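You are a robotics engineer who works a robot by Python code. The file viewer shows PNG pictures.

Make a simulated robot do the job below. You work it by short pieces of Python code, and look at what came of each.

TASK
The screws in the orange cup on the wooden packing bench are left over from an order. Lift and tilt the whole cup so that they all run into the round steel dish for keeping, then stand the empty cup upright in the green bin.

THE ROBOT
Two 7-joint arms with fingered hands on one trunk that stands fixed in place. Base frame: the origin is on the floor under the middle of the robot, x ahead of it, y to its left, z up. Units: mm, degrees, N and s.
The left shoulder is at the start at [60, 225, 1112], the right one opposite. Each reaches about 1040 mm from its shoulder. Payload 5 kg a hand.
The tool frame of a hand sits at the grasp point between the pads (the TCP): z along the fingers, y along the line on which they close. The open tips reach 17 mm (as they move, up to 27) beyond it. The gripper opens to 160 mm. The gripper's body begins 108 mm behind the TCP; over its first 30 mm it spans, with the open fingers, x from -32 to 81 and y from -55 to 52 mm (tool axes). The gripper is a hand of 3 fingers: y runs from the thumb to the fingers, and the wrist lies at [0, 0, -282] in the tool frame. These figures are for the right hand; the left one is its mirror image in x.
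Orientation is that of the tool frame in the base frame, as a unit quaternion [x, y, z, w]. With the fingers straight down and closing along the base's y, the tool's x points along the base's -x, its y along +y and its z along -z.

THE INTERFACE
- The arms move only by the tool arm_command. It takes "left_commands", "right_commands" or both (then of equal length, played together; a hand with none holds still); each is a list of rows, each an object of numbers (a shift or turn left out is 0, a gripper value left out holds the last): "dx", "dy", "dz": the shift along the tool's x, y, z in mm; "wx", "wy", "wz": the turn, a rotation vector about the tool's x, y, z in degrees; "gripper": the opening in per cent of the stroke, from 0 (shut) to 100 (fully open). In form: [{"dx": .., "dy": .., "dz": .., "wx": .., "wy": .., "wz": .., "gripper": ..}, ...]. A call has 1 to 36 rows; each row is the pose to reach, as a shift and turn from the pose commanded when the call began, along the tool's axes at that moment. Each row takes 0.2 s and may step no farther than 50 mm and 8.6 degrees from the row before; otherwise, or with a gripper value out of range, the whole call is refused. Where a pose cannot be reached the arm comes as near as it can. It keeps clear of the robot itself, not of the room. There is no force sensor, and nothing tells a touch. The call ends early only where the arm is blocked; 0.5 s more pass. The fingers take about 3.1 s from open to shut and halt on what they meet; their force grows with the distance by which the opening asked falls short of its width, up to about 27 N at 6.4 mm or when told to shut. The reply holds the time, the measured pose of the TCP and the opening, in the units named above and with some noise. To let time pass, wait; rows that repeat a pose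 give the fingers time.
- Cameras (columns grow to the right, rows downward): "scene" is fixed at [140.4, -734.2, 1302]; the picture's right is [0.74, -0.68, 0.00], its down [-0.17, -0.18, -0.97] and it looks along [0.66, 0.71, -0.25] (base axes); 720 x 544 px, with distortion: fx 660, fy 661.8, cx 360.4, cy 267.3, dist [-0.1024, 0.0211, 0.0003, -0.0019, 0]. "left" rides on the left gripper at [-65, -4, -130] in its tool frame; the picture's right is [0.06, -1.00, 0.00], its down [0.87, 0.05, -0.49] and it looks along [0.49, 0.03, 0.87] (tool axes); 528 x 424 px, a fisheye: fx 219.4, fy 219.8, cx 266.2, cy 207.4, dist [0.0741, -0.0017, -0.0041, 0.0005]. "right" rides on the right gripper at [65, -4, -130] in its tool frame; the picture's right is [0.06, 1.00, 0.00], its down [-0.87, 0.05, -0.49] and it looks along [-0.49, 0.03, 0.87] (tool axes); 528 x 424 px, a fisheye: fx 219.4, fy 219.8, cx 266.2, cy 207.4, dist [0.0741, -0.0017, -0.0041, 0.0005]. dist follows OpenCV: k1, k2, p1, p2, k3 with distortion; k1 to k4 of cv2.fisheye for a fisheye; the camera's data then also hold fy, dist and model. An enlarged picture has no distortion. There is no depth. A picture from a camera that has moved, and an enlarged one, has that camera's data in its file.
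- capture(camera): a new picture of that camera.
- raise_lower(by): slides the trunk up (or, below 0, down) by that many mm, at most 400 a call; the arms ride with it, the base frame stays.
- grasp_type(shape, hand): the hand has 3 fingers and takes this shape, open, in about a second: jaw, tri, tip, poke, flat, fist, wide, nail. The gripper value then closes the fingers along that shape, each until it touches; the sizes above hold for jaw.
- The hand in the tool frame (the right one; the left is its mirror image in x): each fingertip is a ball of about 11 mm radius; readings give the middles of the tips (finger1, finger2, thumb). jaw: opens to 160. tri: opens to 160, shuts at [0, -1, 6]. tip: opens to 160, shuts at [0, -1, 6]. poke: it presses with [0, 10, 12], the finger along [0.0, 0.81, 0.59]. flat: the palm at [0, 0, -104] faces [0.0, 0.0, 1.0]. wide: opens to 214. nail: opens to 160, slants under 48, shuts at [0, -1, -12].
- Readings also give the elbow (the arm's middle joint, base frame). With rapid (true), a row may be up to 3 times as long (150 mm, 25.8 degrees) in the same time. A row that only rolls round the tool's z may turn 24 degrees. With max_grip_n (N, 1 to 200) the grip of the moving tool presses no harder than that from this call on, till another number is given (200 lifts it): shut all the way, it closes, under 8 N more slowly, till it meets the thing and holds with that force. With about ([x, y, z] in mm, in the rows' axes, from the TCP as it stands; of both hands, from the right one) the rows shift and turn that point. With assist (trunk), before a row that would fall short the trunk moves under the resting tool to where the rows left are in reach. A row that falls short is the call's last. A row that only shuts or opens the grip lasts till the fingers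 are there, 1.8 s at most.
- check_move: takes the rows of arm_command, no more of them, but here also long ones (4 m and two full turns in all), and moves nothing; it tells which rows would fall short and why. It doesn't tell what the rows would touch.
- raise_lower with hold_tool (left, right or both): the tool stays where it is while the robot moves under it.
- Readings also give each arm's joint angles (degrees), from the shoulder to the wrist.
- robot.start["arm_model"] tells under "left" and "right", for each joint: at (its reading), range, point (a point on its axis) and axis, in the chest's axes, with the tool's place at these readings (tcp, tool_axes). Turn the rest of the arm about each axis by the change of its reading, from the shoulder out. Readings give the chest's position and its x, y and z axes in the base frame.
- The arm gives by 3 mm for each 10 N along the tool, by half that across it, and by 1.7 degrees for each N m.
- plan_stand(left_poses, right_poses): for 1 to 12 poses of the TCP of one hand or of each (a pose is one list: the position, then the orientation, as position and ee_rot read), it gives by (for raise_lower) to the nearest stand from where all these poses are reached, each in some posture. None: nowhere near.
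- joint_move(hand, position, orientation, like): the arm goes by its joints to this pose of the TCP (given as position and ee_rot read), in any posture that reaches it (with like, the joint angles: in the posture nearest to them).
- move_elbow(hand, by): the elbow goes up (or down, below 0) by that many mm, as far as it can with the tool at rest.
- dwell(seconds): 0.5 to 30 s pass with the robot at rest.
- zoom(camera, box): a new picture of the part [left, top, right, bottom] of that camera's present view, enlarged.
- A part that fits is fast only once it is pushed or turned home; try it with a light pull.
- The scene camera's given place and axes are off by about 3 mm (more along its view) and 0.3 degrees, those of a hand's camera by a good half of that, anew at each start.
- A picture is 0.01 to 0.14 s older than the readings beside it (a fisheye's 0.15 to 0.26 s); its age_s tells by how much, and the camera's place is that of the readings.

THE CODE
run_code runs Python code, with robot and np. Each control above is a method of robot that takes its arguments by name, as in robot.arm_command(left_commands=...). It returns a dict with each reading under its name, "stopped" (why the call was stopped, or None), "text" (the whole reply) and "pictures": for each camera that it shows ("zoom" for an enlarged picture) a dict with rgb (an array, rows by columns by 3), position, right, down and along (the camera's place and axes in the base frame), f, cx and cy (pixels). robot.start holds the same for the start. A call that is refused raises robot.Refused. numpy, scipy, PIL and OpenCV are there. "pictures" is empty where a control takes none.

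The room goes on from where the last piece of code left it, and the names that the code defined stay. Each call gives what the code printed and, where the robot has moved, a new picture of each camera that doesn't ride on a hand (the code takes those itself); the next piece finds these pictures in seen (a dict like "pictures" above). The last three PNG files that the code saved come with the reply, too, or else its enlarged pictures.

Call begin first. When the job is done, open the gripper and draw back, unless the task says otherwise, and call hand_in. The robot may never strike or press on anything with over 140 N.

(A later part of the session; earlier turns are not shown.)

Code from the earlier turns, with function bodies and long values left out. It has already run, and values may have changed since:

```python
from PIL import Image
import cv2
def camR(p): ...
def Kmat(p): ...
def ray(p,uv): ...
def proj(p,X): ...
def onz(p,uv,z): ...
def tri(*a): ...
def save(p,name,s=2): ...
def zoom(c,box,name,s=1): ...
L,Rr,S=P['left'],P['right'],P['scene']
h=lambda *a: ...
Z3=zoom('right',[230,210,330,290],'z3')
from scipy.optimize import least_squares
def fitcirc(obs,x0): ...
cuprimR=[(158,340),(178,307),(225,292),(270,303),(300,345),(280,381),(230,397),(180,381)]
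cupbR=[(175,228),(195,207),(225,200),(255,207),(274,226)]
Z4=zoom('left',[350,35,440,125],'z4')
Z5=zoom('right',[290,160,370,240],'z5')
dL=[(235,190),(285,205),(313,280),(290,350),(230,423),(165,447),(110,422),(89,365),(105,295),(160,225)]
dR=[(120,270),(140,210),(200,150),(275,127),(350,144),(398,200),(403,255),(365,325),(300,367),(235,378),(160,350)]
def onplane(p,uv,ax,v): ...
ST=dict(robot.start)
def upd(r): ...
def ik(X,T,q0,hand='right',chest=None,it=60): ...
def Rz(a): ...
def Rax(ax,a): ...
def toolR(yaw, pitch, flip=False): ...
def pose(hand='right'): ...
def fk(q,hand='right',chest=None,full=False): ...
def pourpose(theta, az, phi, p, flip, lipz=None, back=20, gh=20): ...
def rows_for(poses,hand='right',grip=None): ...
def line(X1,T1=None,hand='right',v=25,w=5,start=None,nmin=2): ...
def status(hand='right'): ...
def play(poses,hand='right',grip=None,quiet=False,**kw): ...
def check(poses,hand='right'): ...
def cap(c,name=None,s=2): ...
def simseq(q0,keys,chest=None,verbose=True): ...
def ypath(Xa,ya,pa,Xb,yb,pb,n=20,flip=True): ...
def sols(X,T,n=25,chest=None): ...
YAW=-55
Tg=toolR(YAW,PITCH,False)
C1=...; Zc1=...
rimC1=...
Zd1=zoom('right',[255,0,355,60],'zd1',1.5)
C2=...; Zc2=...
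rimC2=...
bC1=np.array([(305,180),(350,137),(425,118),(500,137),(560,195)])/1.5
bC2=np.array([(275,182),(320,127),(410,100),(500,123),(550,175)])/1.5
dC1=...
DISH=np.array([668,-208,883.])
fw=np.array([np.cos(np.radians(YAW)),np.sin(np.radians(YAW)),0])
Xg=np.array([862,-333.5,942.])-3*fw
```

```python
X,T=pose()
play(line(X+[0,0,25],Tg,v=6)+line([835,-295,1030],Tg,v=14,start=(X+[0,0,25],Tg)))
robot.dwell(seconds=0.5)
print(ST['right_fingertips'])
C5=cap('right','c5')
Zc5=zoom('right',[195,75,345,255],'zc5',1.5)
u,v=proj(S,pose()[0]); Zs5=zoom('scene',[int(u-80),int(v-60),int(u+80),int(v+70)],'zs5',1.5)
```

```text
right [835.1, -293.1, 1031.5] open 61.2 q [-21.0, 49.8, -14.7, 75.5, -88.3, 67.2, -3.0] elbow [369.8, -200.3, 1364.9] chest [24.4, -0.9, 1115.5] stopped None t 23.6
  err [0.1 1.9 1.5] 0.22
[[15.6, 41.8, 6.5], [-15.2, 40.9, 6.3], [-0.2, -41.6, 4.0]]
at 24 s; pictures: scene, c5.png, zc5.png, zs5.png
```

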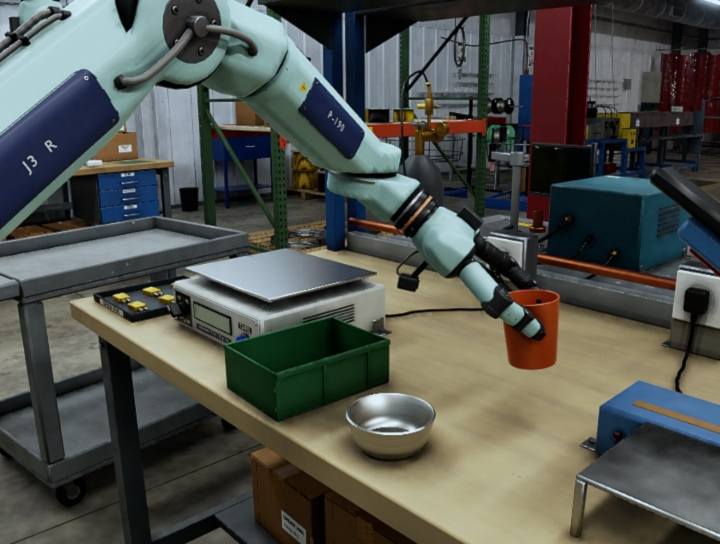

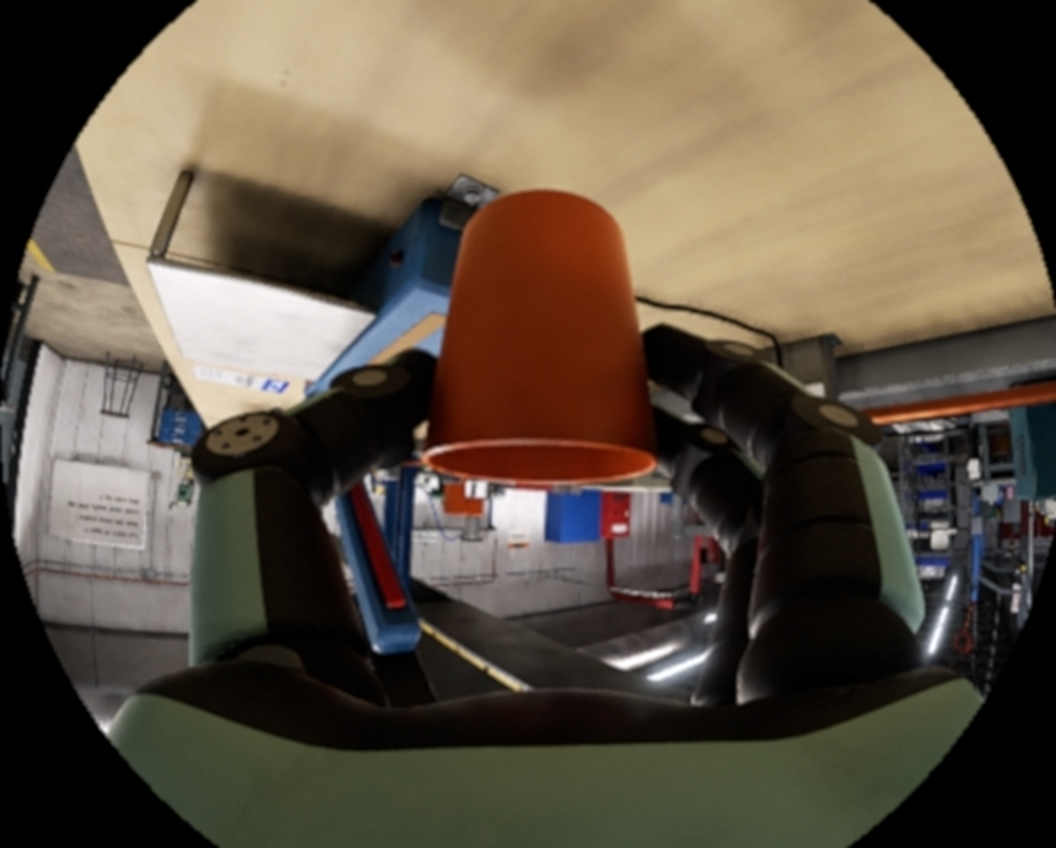

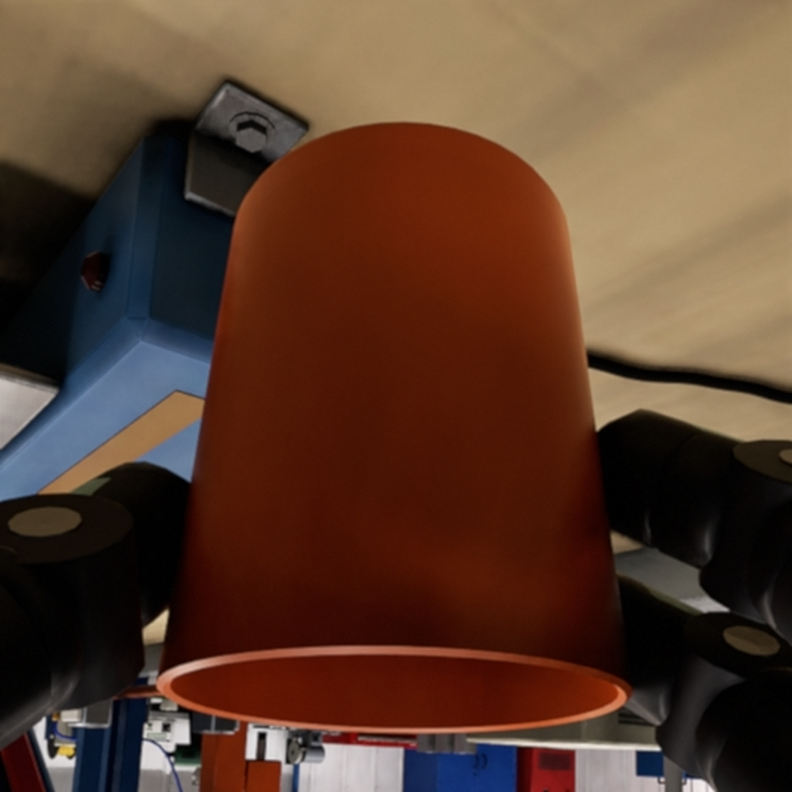

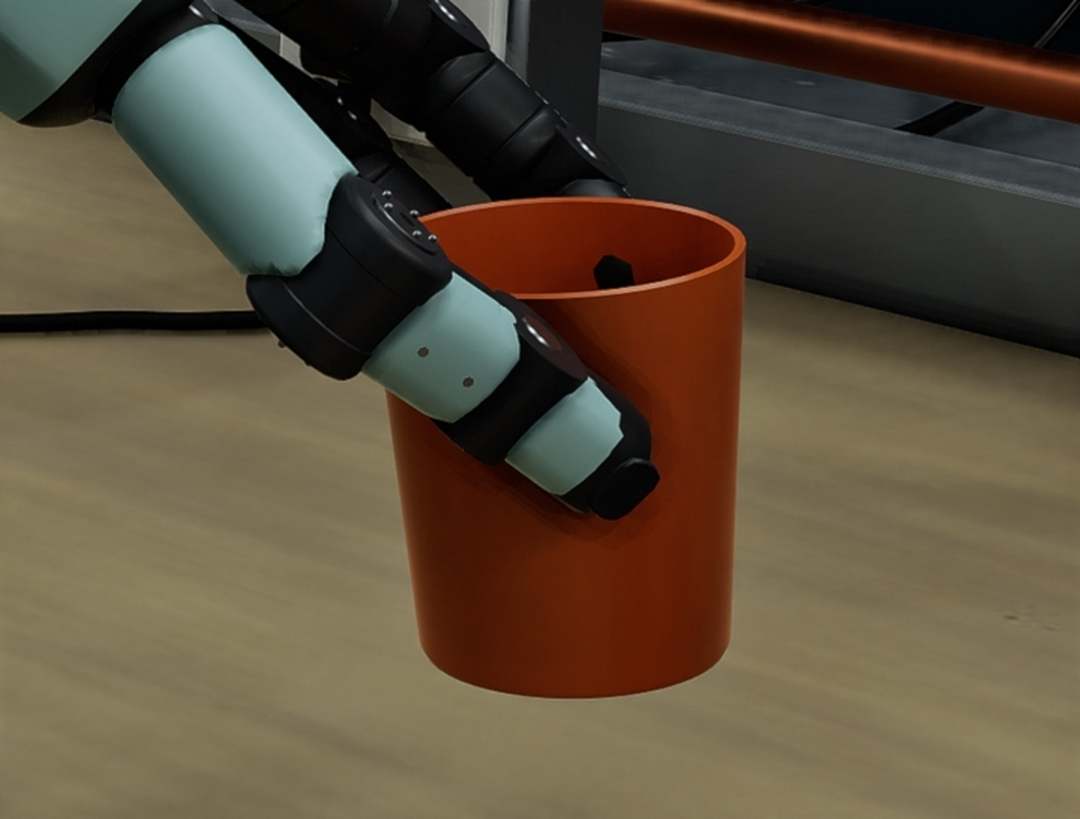

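```python
from scipy.spatial import ConvexHull
RT,RB,HC=37.0,30.5,84.6
def cupmask(p):
    a=p['rgb'].astype(float); a=cv2.GaussianBlur(a,(0,0),0.8)
    m=((a[...,0]>1.75*a[...,1])&(a[...,0]>2.2*a[...,2])&(a[...,0]>35)).astype(np.uint8)
    m=cv2.morphologyEx(m,cv2.MORPH_OPEN,np.ones((3,3),np.uint8))
    return m
def circles(c,ax,n=72):
    ax=ax/np.linalg.norm(ax); u=np.cross(ax,[0.3,0.9,0.1]);u/=np.linalg.norm(u);v=np.cross(ax,u)
    t=np.linspace(0,2*np.pi,n,endpoint=False)[:,None]; ring=np.cos(t)*u+np.sin(t)*v
    return c+RT*ring, c-ax*HC+RB*ring
def hulldist(p,c,ax,pts):
    a,b=circles(c,ax); uv=proj(p,np.r_[a,b]); eq=ConvexHull(uv).equations
    return (pts@eq[:,:2].T+eq[:,2]).max(1)
def fitcup(pics,c0,ax0,extra=()):
    # c: rim centre, ax: cup up; outline points + optional rim points
    data=[]
    for p in pics:
        cs,_=cv2.findContours(cupmask(p),cv2.RETR_EXTERNAL,cv2.CHAIN_APPROX_NONE)
        pts=max(cs,key=cv2.contourArea)[:,0,:].astype(float)[::4]; data.append((p,pts))
    u=np.cross(ax0,[0.3,0.9,0.1]);u/=np.linalg.norm(u);v=np.cross(ax0,u)
    def un(x): a=ax0+(x[3]*u+x[4]*v)/57; return c0+x[:3],a/np.linalg.norm(a)
    def f(x):
        c,ax=un(x); r=[(hulldist(p,c,ax,pts)+.5)*np.linalg.norm(c-p['position'])/p['f'] for p,pts in data]
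        return np.concatenate(r)
    s=least_squares(f,np.zeros(5),loss='cauchy',f_scale=1.5)
    s=least_squares(f,s.x,loss='cauchy',f_scale=0.3)
    return (*un(s.x),np.median(np.abs(s.fun)))
def overlay(p,c,ax,name,s=1.5):
    im=cv2.resize(p['rgb'],None,fx=s,fy=s,interpolation=cv2.INTER_CUBIC)
    for ring in circles(c,ax):
        for q in proj(p,ring): cv2.circle(im,tuple(int(round(k)) for k in (q+.5)*s-.5),1,(0,255,255),-1)
    Image.fromarray(im).save(name+'.png')
def inhand(name=None,p=None):
    global CT,AT
    X,T=pose()
    if p is None: p=robot.zoom(camera='right',box=[190,75,350,265])['pictures']['zoom']
    c,ax,e=fitcup([p],X+T@CT,T@AT)
    CT=T.T@(c-X); AT=T.T@ax
    print('rim centre in tool',CT,'pitch eq',round(np.degrees(np.arctan2(-AT[2],-AT[0])),1),'side',round(np.degrees(np.arcsin(AT[1])),1),'res',round(e,2),'| world rim',c,'tilt',round(np.degrees(np.arccos(ax[2])),1))
    if name: overlay(p,c,ax,name)
    return c,ax
CT=Tg.T@(np.array([862,-333.5,967.5])-Xg); AT=Tg.T@np.array([0,0,1.]); print(CT)
c,ax=inhand('o1',Zc5)
c2,ax2,e=fitcup([Zs5],c,ax); print(c2,ax2*100,ax*100,e); overlay(Zs5,c,ax,'o2')
upd(robot.dwell(seconds=4))
inhand(); print(ST['right_fingertips'],ST['right_opening'])
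```

```text
[-21.5  -0.  -14.1]
rim centre in tool [-17.    4.6 -16.4] pitch eq 44.6 side 2.3 res 0.25 | world rim [ 837.9 -289.2 1055.1] tilt 5.2
[ 839.2 -293.2 1057. ] [-7.3  7.8 99.4] [-1.4  8.9 99.6] 0.22885479700630063
rim centre in tool [-17.    4.5 -16.2] pitch eq 44.5 side 2.3 res 0.28 | world rim [ 838.1 -289.3 1054.9] tilt 5.1
[[15.6, 41.8, 6.5], [-15.2, 40.9, 6.3], [-0.2, -41.6, 4.0]] 61.2
at 28 s; pictures: scene, o1.png, o2.png
```

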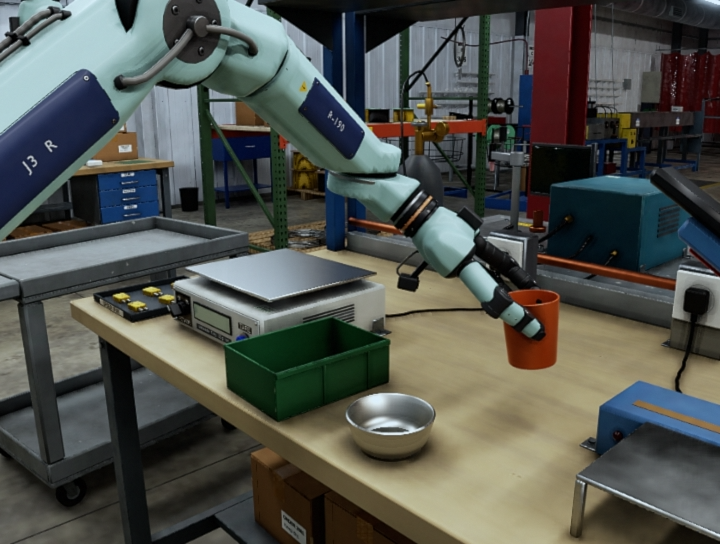

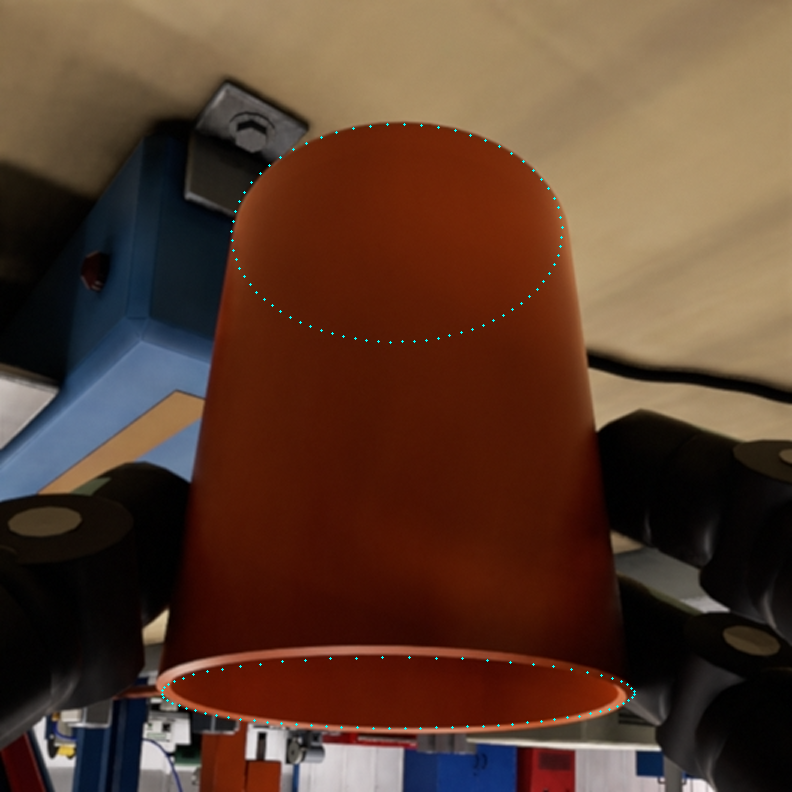

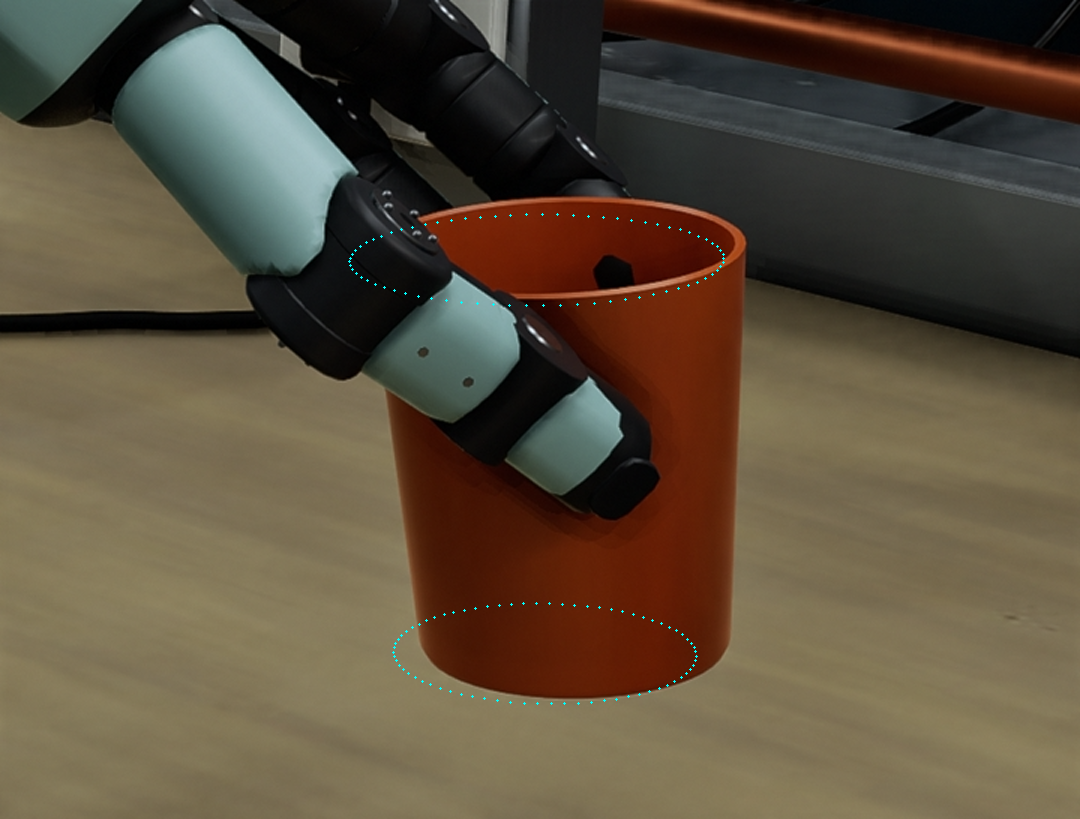

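```python
def fitcup2(p,rim,base,c0,ax0):
    u=np.cross(ax0,[0.3,0.9,0.1]);u/=np.linalg.norm(u);v=np.cross(ax0,u)
    def un(x): a=ax0+(x[3]*u+x[4]*v)/57; return c0+x[:3],a/np.linalg.norm(a)
    def f(x):
        c,ax=un(x); a,b=circles(c,ax,180); r=[]
        for ring,pts in((a,rim),(b,base)):
            eq=ConvexHull(proj(p,ring)).equations; r+=list((pts@eq[:,:2].T+eq[:,2]).max(1))
        return r
    s=least_squares(f,np.zeros(5)); return (*un(s.x),np.round(s.fun,1))
rim5=np.array([(157,685),(200,661),(300,649),(400,646),(500,653),(590,671),(632,697),(590,717),(500,729),(420,733),(300,726),(200,708)])/1.5
b5=np.array([(240,205),(270,163),(330,132),(400,122),(470,131),(530,164),(562,208)])/1.5
c,ax,res=fitcup2(Zc5,rim5,b5,c,ax); X,T=pose()
CT=T.T@(c-X); AT=T.T@ax
print(c,ax*100,res,CT,np.degrees(np.arctan2(-AT[2],-AT[0])),np.degrees(np.arcsin(AT[1])))
overlay(Zc5,c,ax,'o1'); overlay(Zs5,c,ax,'o2')
def cupframe():
    # cup axes in tool coordinates: forward (pour side), left, up
    f=np.cross([0,1,0],AT); f/=np.linalg.norm(f)
    return np.c_[f,np.cross(AT,f),AT]
print(np.round(cupframe(),2).tolist())
def cuppose(theta,az,lip):
    W=Rz(az)@Rax([0,1,0],theta); F=cupframe(); T=W@F.T
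    return np.array(lip,float)-T@(CT+RT*F[:,0]),T
```

```text
[ 836.4 -288.2 1055. ] [-4.1  9.6 99.4] [-1.4 -0.  -0.1  0.9  0.3 -1.5 -0.1  0.2  0.3  1.2  0.1 -1.2  0.8  1.   0.  -0.5  0.3 -0.3  0.1] [-15.8   3.8 -17.6] 45.83942926740599 1.2307762038030488
[[-0.72, 0.01, -0.7], [0.0, 1.0, 0.02], [0.7, 0.02, -0.72]]
at 28 s; pictures: o1.png, o2.png
```

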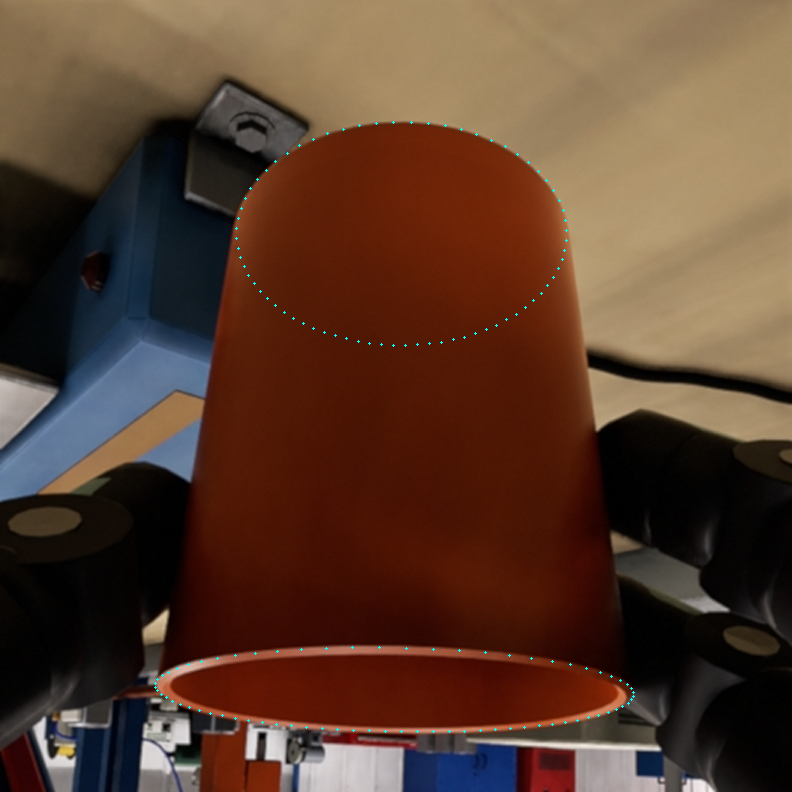

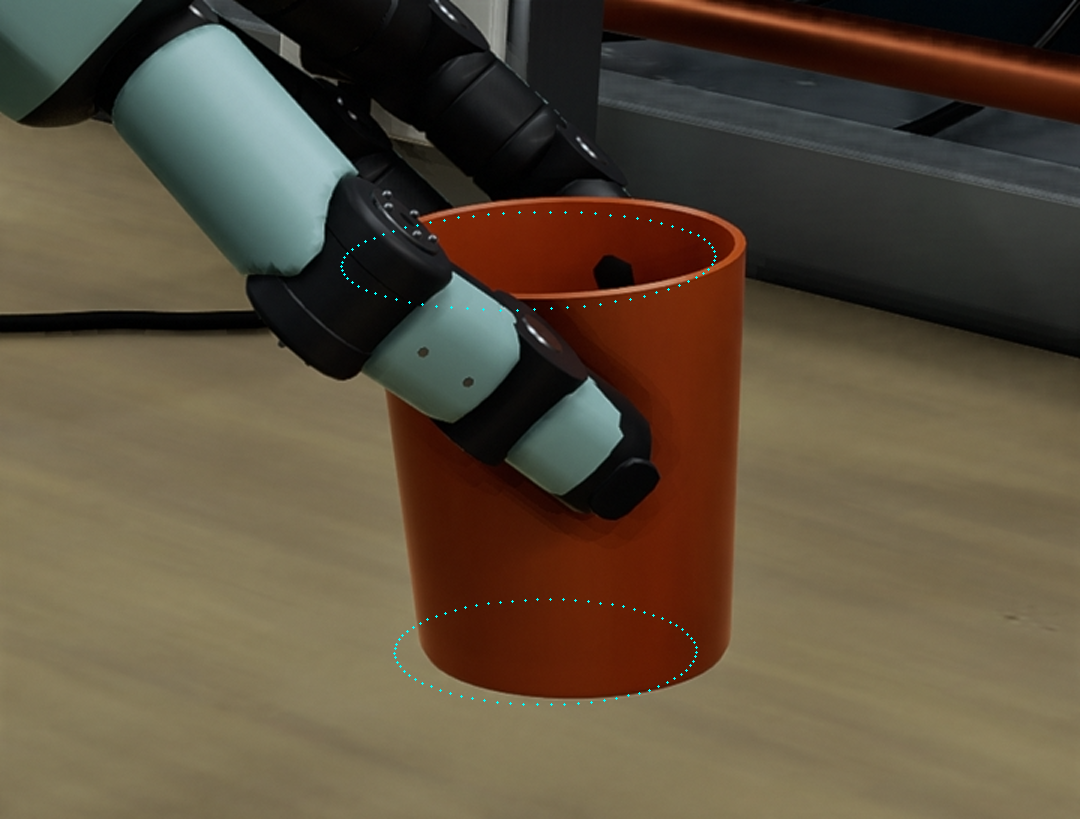

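```python
CT[1]=1.8
AZ=-115; BACK=20; DZ=927.5; DR=54.6
dvec=np.array([np.cos(np.radians(AZ)),np.sin(np.radians(AZ)),0])
tt=np.linspace(0,2*np.pi,120)
dishrim=np.concatenate([np.c_[DISH[0]+r*np.cos(tt),DISH[1]+r*np.sin(tt),np.full_like(tt,DZ)] for r in(DR,DR-3.5)])
def cupclear(X,T,pts):
    c=X+T@CT; a=T@AT; d=pts-c; hh=-(d@a); rr=np.linalg.norm(d+hh[:,None]*a,axis=1)
    dr=rr-(RT+(RB-RT)*np.clip(hh,0,HC)/HC); dh=np.maximum(-hh,hh-HC)
    return np.where((dr<0)&(dh<0),np.maximum(dr,dh),np.hypot(np.maximum(dr,0),np.maximum(dh,0))).min()
def lipz(th):
    return float(np.interp(th,[45,60,70,80,90,100,110,120,135],[995,965,949,940,932.5,926,921,918,920]))
def pp(th,dz=0):
    lip=DISH-dvec*BACK; lip[2]=lipz(th)+dz
    return cuppose(th,AZ,lip)
for th in(45,52,60,70,80,90,95,100,105,110,115,120,125,130,135):
    X,T=pp(th); a,b=circles(X+T@CT,T@AT)
    low=[X+T@np.array([-32,y,z]) for y in(-55,55) for z in(-20,-60,-110,-167)]
    print(th,'TCP',X,'clear dish',round(cupclear(X,T,dishrim),1),'cup low',round(min(a[:,2].min(),b[:,2].min())),'cup ymax',round(b[:,1].max()),'hand low',round(min(p[2] for p in low)),'wrist',X-282*T[:,2])
X,T=pose(); 
def blend(l0,az0,th0,l1,az1,th1,n):
    out=[]
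    for i in range(1,n+1):
        t=i/n; s=0.4*t+0.6*(3*t*t-2*t**3)
        out.append(cuppose(th0+(th1-th0)*s,az0+(az1-az0)*s,np.array(l0)+(np.array(l1)-l0)*s))
    return out
lip0=X+T@(CT+RT*cupframe()[:,0]); print(lip0)
l1=DISH-dvec*BACK; l1[2]=1030
carry=blend(lip0,YAW,-5.8,l1,AZ,40,30)
simseq(ST['right_joint angles'],[('carry',carry),('pour',[pp(t) for t in range(45,136,5)])])
_=check(carry[2::3]+[pp(t) for t in range(45,136,5)])
```

```text
45 TCP [ 693.2 -151.  1003.7] clear dish 28.8 cup low 940 cup ymax -89 hand low 1022 wrist [ 687.5 -152.9 1285.7]
52 TCP [ 692.6 -152.3  994.8] clear dish 25.5 cup low 934 cup ymax -87 hand low 1010 wrist [ 672.4 -185.2 1274.1]
60 TCP [ 691.6 -154.4  984.4] clear dish 18.9 cup low 928 cup ymax -88 hand low 994 wrist [ 655.1 -222.2 1255.6]
70 TCP [ 689.9 -157.9  974.8] clear dish 11.5 cup low 926 cup ymax -90 hand low 978 wrist [ 634.1 -267.5 1228.6]
80 TCP [ 687.8 -162.5  971.4] clear dish 9.1 cup low 932 cup ymax -95 hand low 969 wrist [ 614.1 -310.2 1200. ]
90 TCP [ 685.3 -167.8  968.6] clear dish 7.4 cup low 933 cup ymax -100 hand low 960 wrist [ 595.9 -349.3 1165. ]
95 TCP [ 683.9 -170.8  967.2] clear dish 6.8 cup low 929 cup ymax -103 hand low 955 wrist [ 587.6 -367.  1145.3]
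100 TCP [ 682.5 -173.8  965.6] clear dish 6.3 cup low 926 cup ymax -106 hand low 950 wrist [ 580.  -383.4 1124. ]
105 TCP [ 681.  -177.   964.5] clear dish 6.6 cup low 924 cup ymax -110 hand low 946 wrist [ 573.  -398.3 1101.9]
110 TCP [ 679.5 -180.3  963. ] clear dish 7.0 cup low 921 cup ymax -113 hand low 942 wrist [ 566.8 -411.6 1078.4]
115 TCP [ 677.9 -183.7  962.2] clear dish 8.3 cup low 920 cup ymax -117 hand low 938 wrist [ 561.4 -423.2 1054.8]
120 TCP [ 676.3 -187.   961.1] clear dish 9.8 cup low 918 cup ymax -121 hand low 934 wrist [ 556.9 -433.  1030.1]
125 TCP [ 674.8 -190.5  961.8] clear dish 13.0 cup low 919 cup ymax -126 hand low 933 wrist [ 553.2 -440.9 1006.7]
130 TCP [ 673.2 -193.9  962.2] clear dish 16.0 cup low 919 cup ymax -131 hand low 931 wrist [ 550.4 -446.9  982.7]
135 TCP [ 671.6 -197.2  962.3] clear dish 18.8 cup low 920 cup ymax -136 hand low 927 wrist [ 548.5 -450.9  958.2]
[ 855.8 -319.5 1058.8]
carry    e=0.000 q [-17.  41.  -2.  74. -48.  87.  23.] mar [107.  66. 133.  57.  76.  65. 149.] step 3.0 minj6 67.0 elb [ 372. -245. 1398.] wr [ 698. -130. 1316.]
pour     e=0.000 q [ 71.  74.  65. 102.   9.  43. -44.] mar [ 58.  44.  82.  41. 121.  88. 128.] step 7.0 minj6 32.0 elb [ 246. -595. 1076.] wr [ 549. -451.  958.]
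every row is in reach
right fingertips at the last pose, as now bent (base frame): [[712.0, -212.0, 975.0], [711.0, -211.0, 945.0], [636.0, -177.0, 962.0]]
at 28 s; pictures: scene
```

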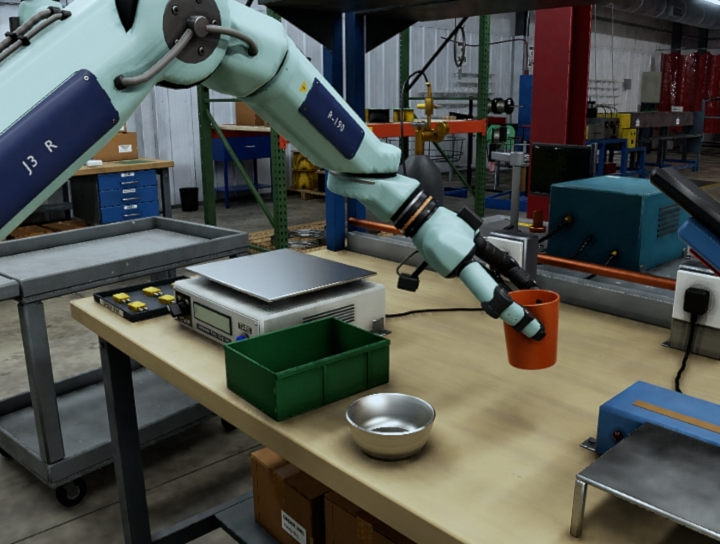

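```python
play(carry)
upd(robot.dwell(seconds=0.5))
C6=cap('right','c6')
_CT,_AT=CT.copy(),AT.copy(); inhand(); CT,AT=_CT,_AT
Zs6=zoom('scene',[300,260,520,470],'zs6',1.5)
print(ST['right_fingertips'])
```

```text
right [694.0, -151.2, 1033.6] open 61.3 q [-15.7, 41.3, -1.4, 73.0, -49.3, 87.5, 22.6] elbow [343.0, -245.5, 1399.8] chest [23.5, -0.4, 1117.5] stopped None t 34.3
  err [ 0.6 -0.7 -1.4] 0.65
rim centre in tool [-17.    3.9 -18.8] pitch eq 46.0 side 1.6 res 0.16 | world rim [ 690.9 -166.6 1054. ] tilt 39.5
[[15.8, 41.1, 6.3], [-15.2, 40.9, 6.3], [-0.2, -41.6, 4.0]]
at 35 s; pictures: scene, c6.png, zs6.png
```

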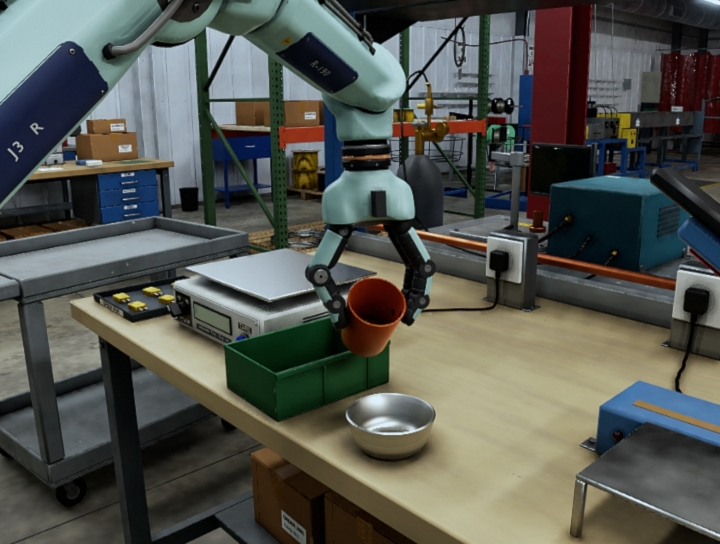

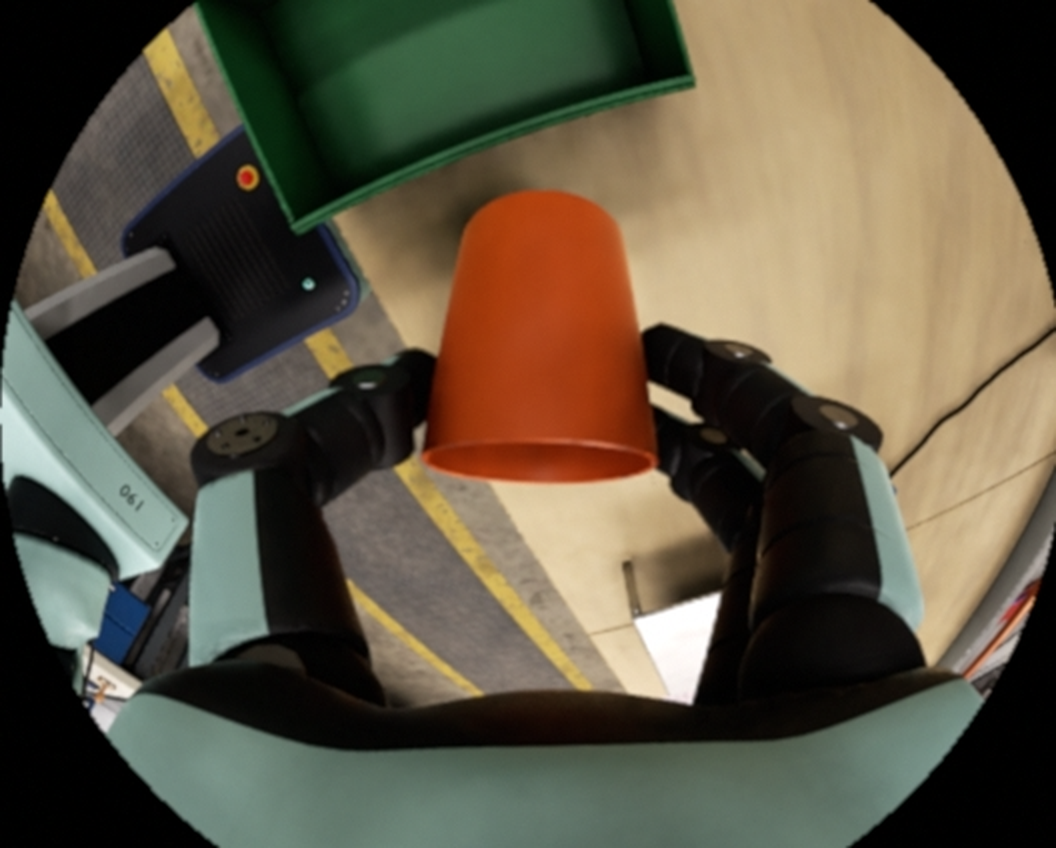

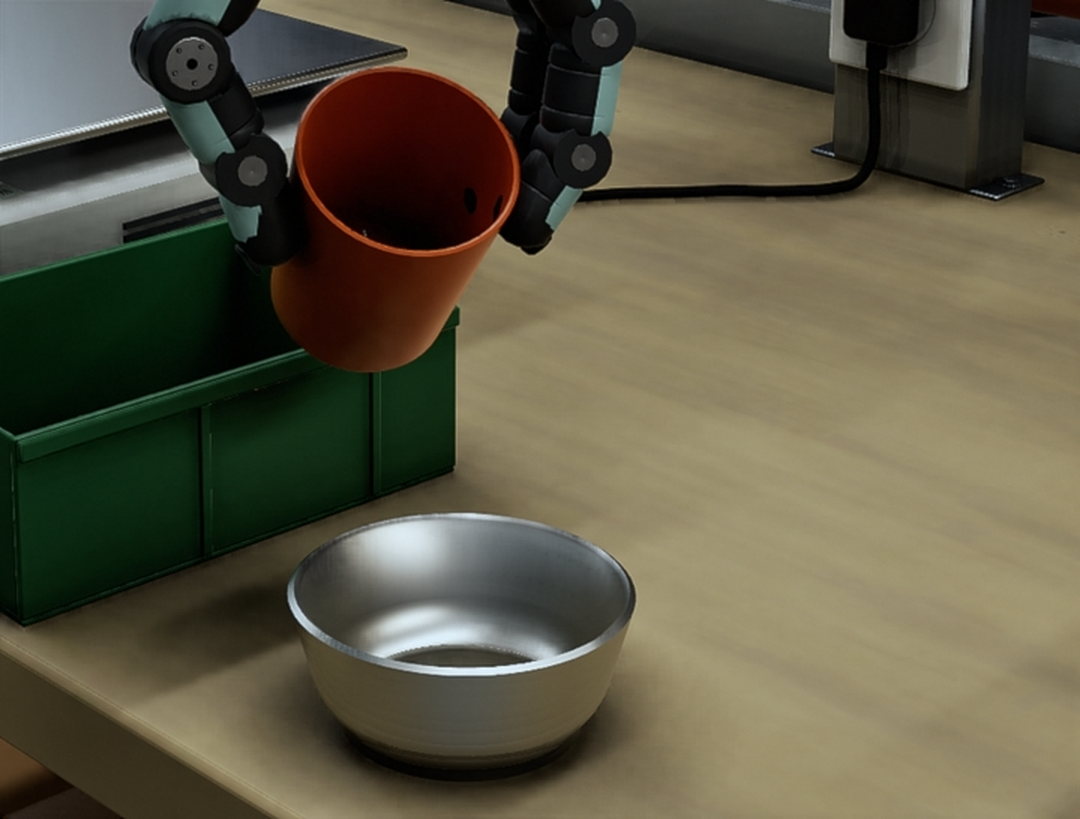

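```python
def tilt(a,b,step,dz=0):
    n=int(np.ceil(abs(b-a)/step)); return [pp(t,dz) for t in np.linspace(a,b,n+1)[1:]]
pl=line(*pp(45),v=6,w=1.5)+tilt(45,75,1.25)
print(len(pl))
play(pl)
upd(robot.dwell(seconds=0.5))
C7=cap('right','c7')
_CT,_AT=CT.copy(),AT.copy(); inhand(); CT,AT=_CT,_AT
Zs7=zoom('scene',[325,325,465,465],'zs7',1.5)
print('dish from right cam',proj(C7,DISH+[0,0,44.5]))
```

```text
31
right [688.9, -160.3, 972.4] open 61.3 q [16.7, 32.5, 19.7, 98.6, -14.7, 41.8, 14.1] elbow [298.1, -390.2, 1388.8] chest [23.7, -0.3, 1117.4] stopped None t 41.6
  err [-0.  -0.2 -0.8] 0.11
rim centre in tool [-17.5   2.8 -20.4] pitch eq 46.4 side 1.6 res 0.22 | world rim [ 680.3 -184.4  980.9] tilt 74.4
dish from right cam [264.2 257.9]
at 42 s; pictures: scene, c7.png, zs7.png
```

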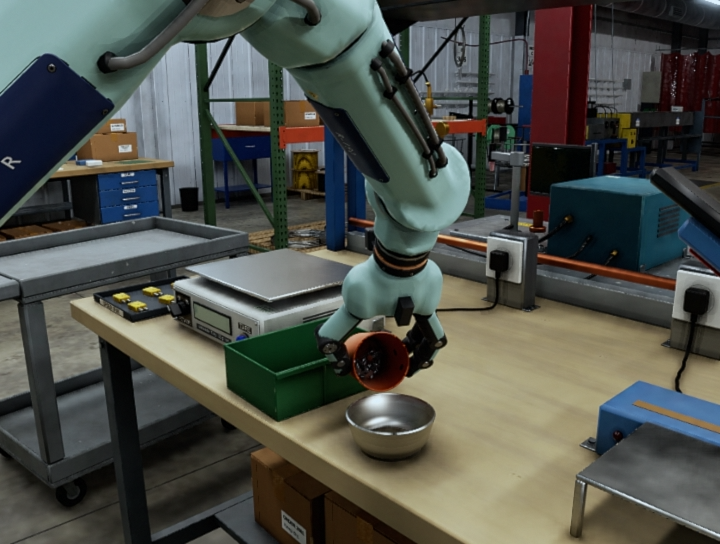

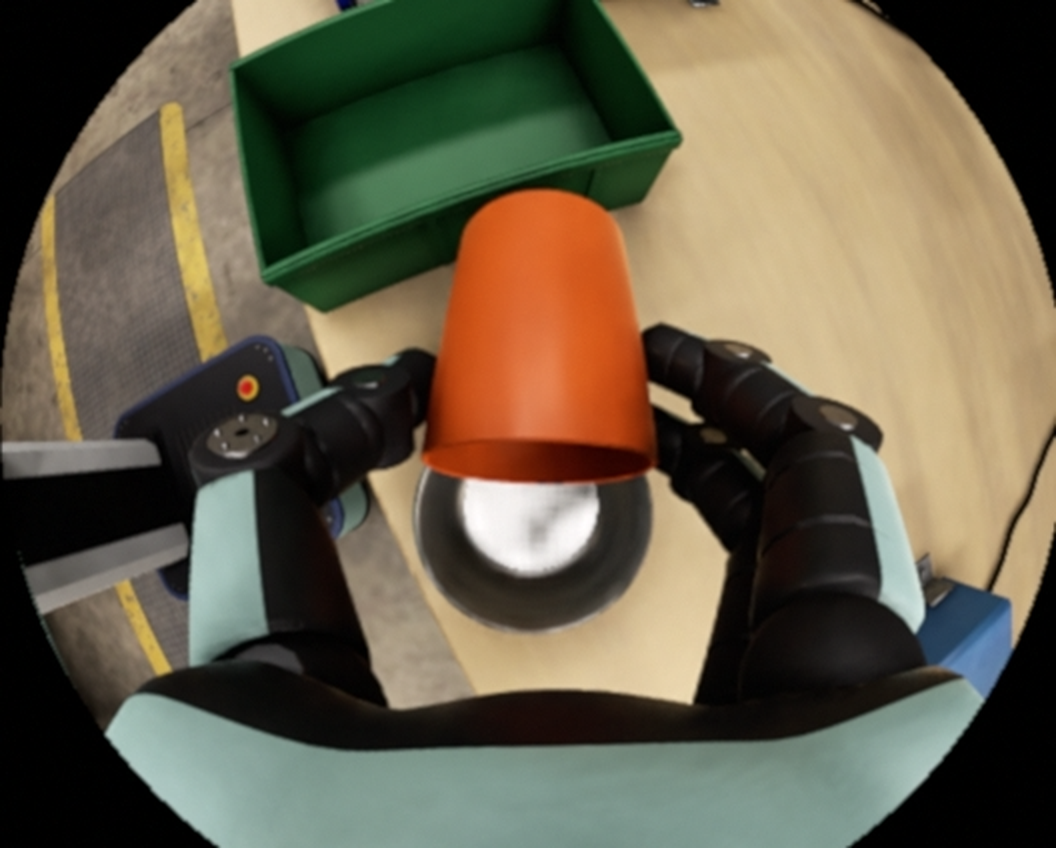

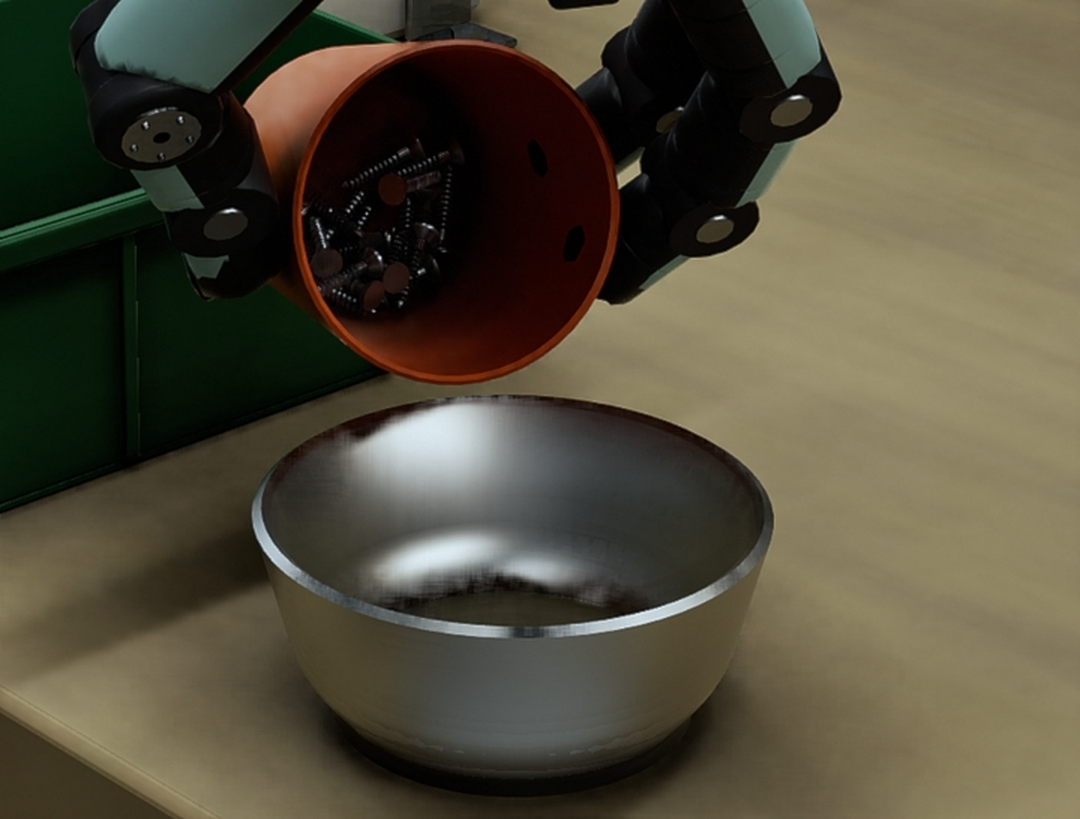

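```python
BACK=22
play(tilt(75,97,0.7))
upd(robot.dwell(seconds=0.7))
C8=cap('right','c8')
Zs8=zoom('scene',[325,325,465,465],'zs8',1.5)
Zc8=zoom('right',[185,170,345,330],'zc8',1.5)
```

```text
right [684.2, -170.1, 968.2] open 61.3 q [47.0, 41.4, 45.8, 104.9, 1.4, 31.9, -8.2] elbow [272.8, -499.8, 1310.6] chest [23.6, -0.3, 1117.2] stopped None t 49.0
  err [-0.   0.1  1.6] 0.08
at 50 s; pictures: scene, c8.png, zs8.png, zc8.png
```

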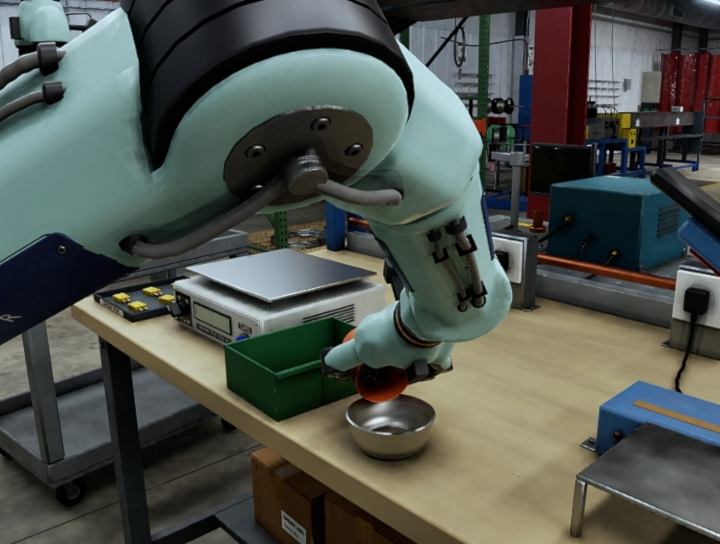

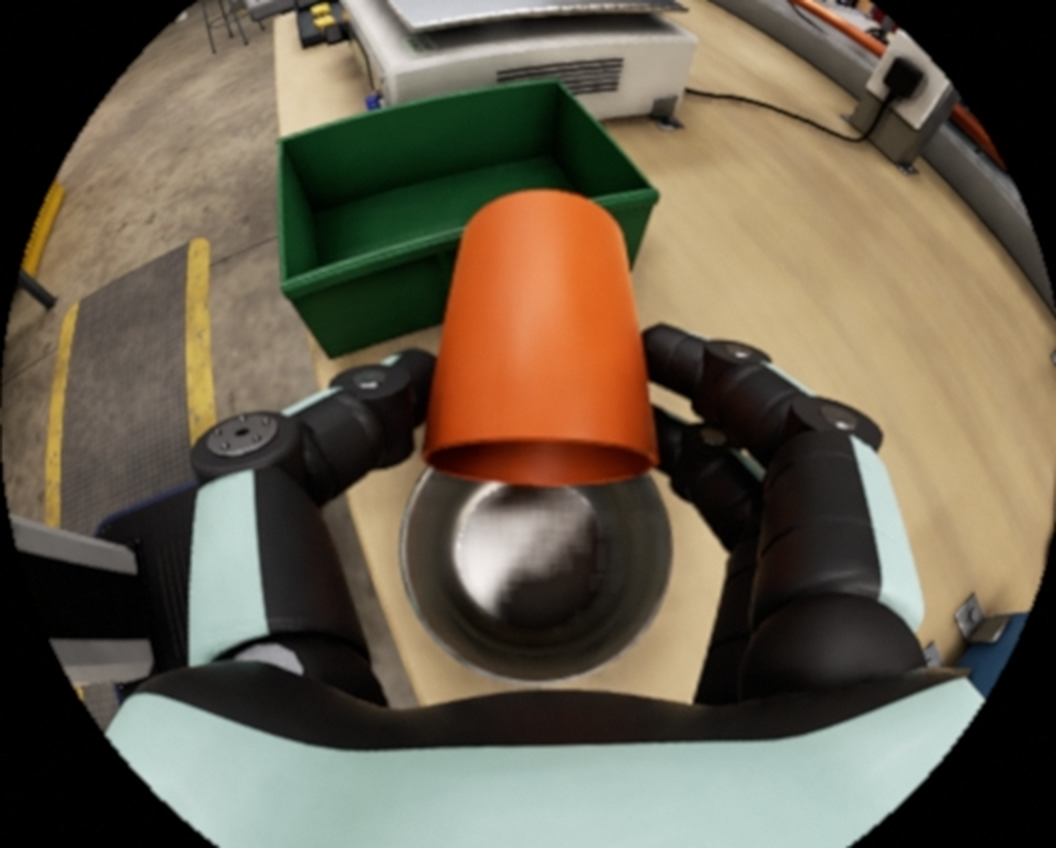

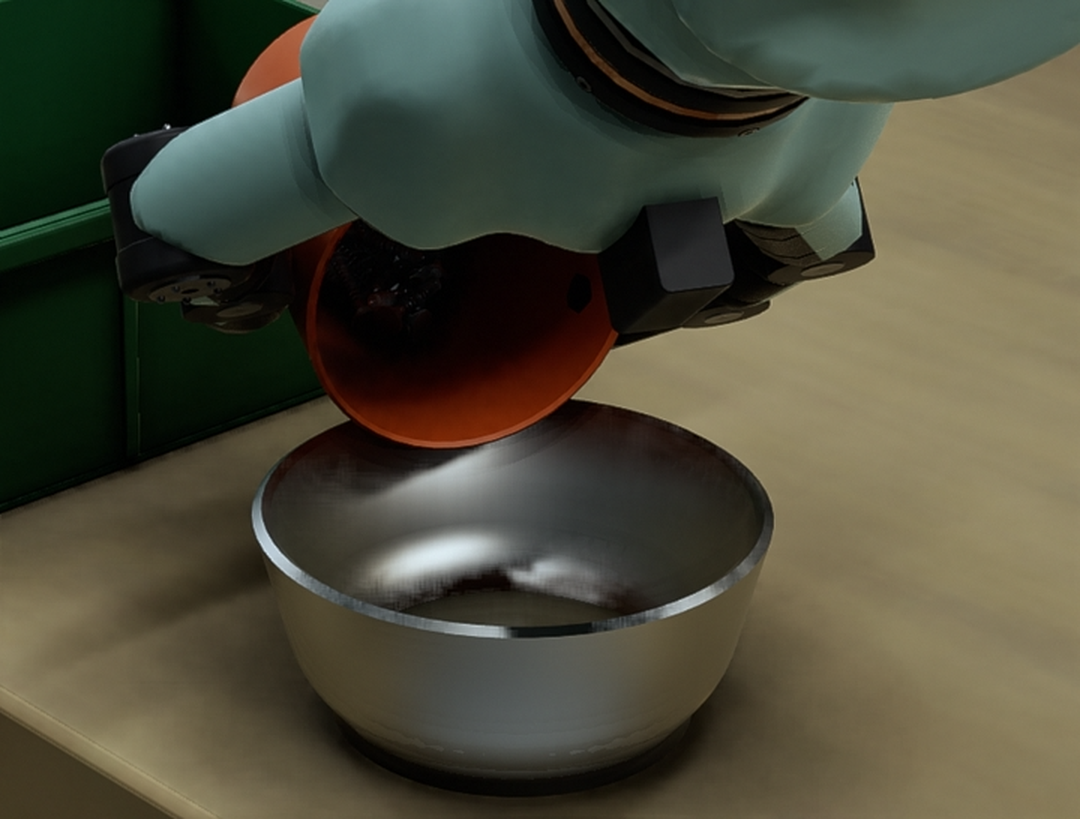

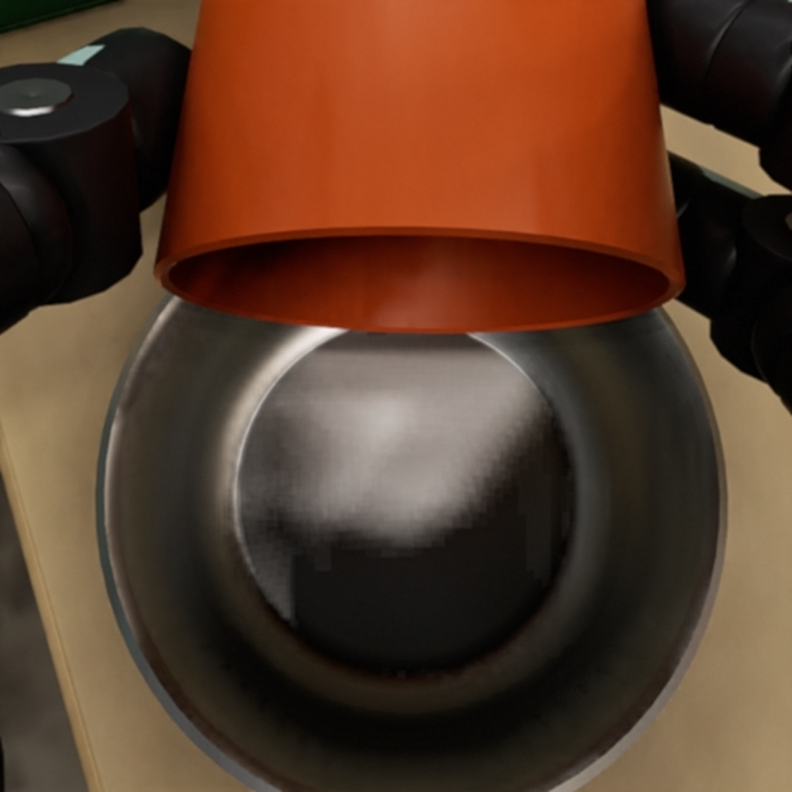

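```python
BACK=21
play(tilt(97,108,0.4))
upd(robot.dwell(seconds=1.0))
Zs9=zoom('scene',[325,325,465,465],'zs9',1.5)
Zc9=zoom('right',[175,175,365,365],'zc9',1.5)
```

```text
right [680.8, -179.1, 962.5] open 61.3 q [58.4, 51.0, 55.7, 105.9, 4.4, 31.0, -18.6] elbow [259.5, -553.7, 1244.7] chest [23.7, -0.6, 1117.2] stopped None t 55.7
  err [ 0.3 -1.  -1.1] 0.57
at 57 s; pictures: scene, zs9.png, zc9.png
```

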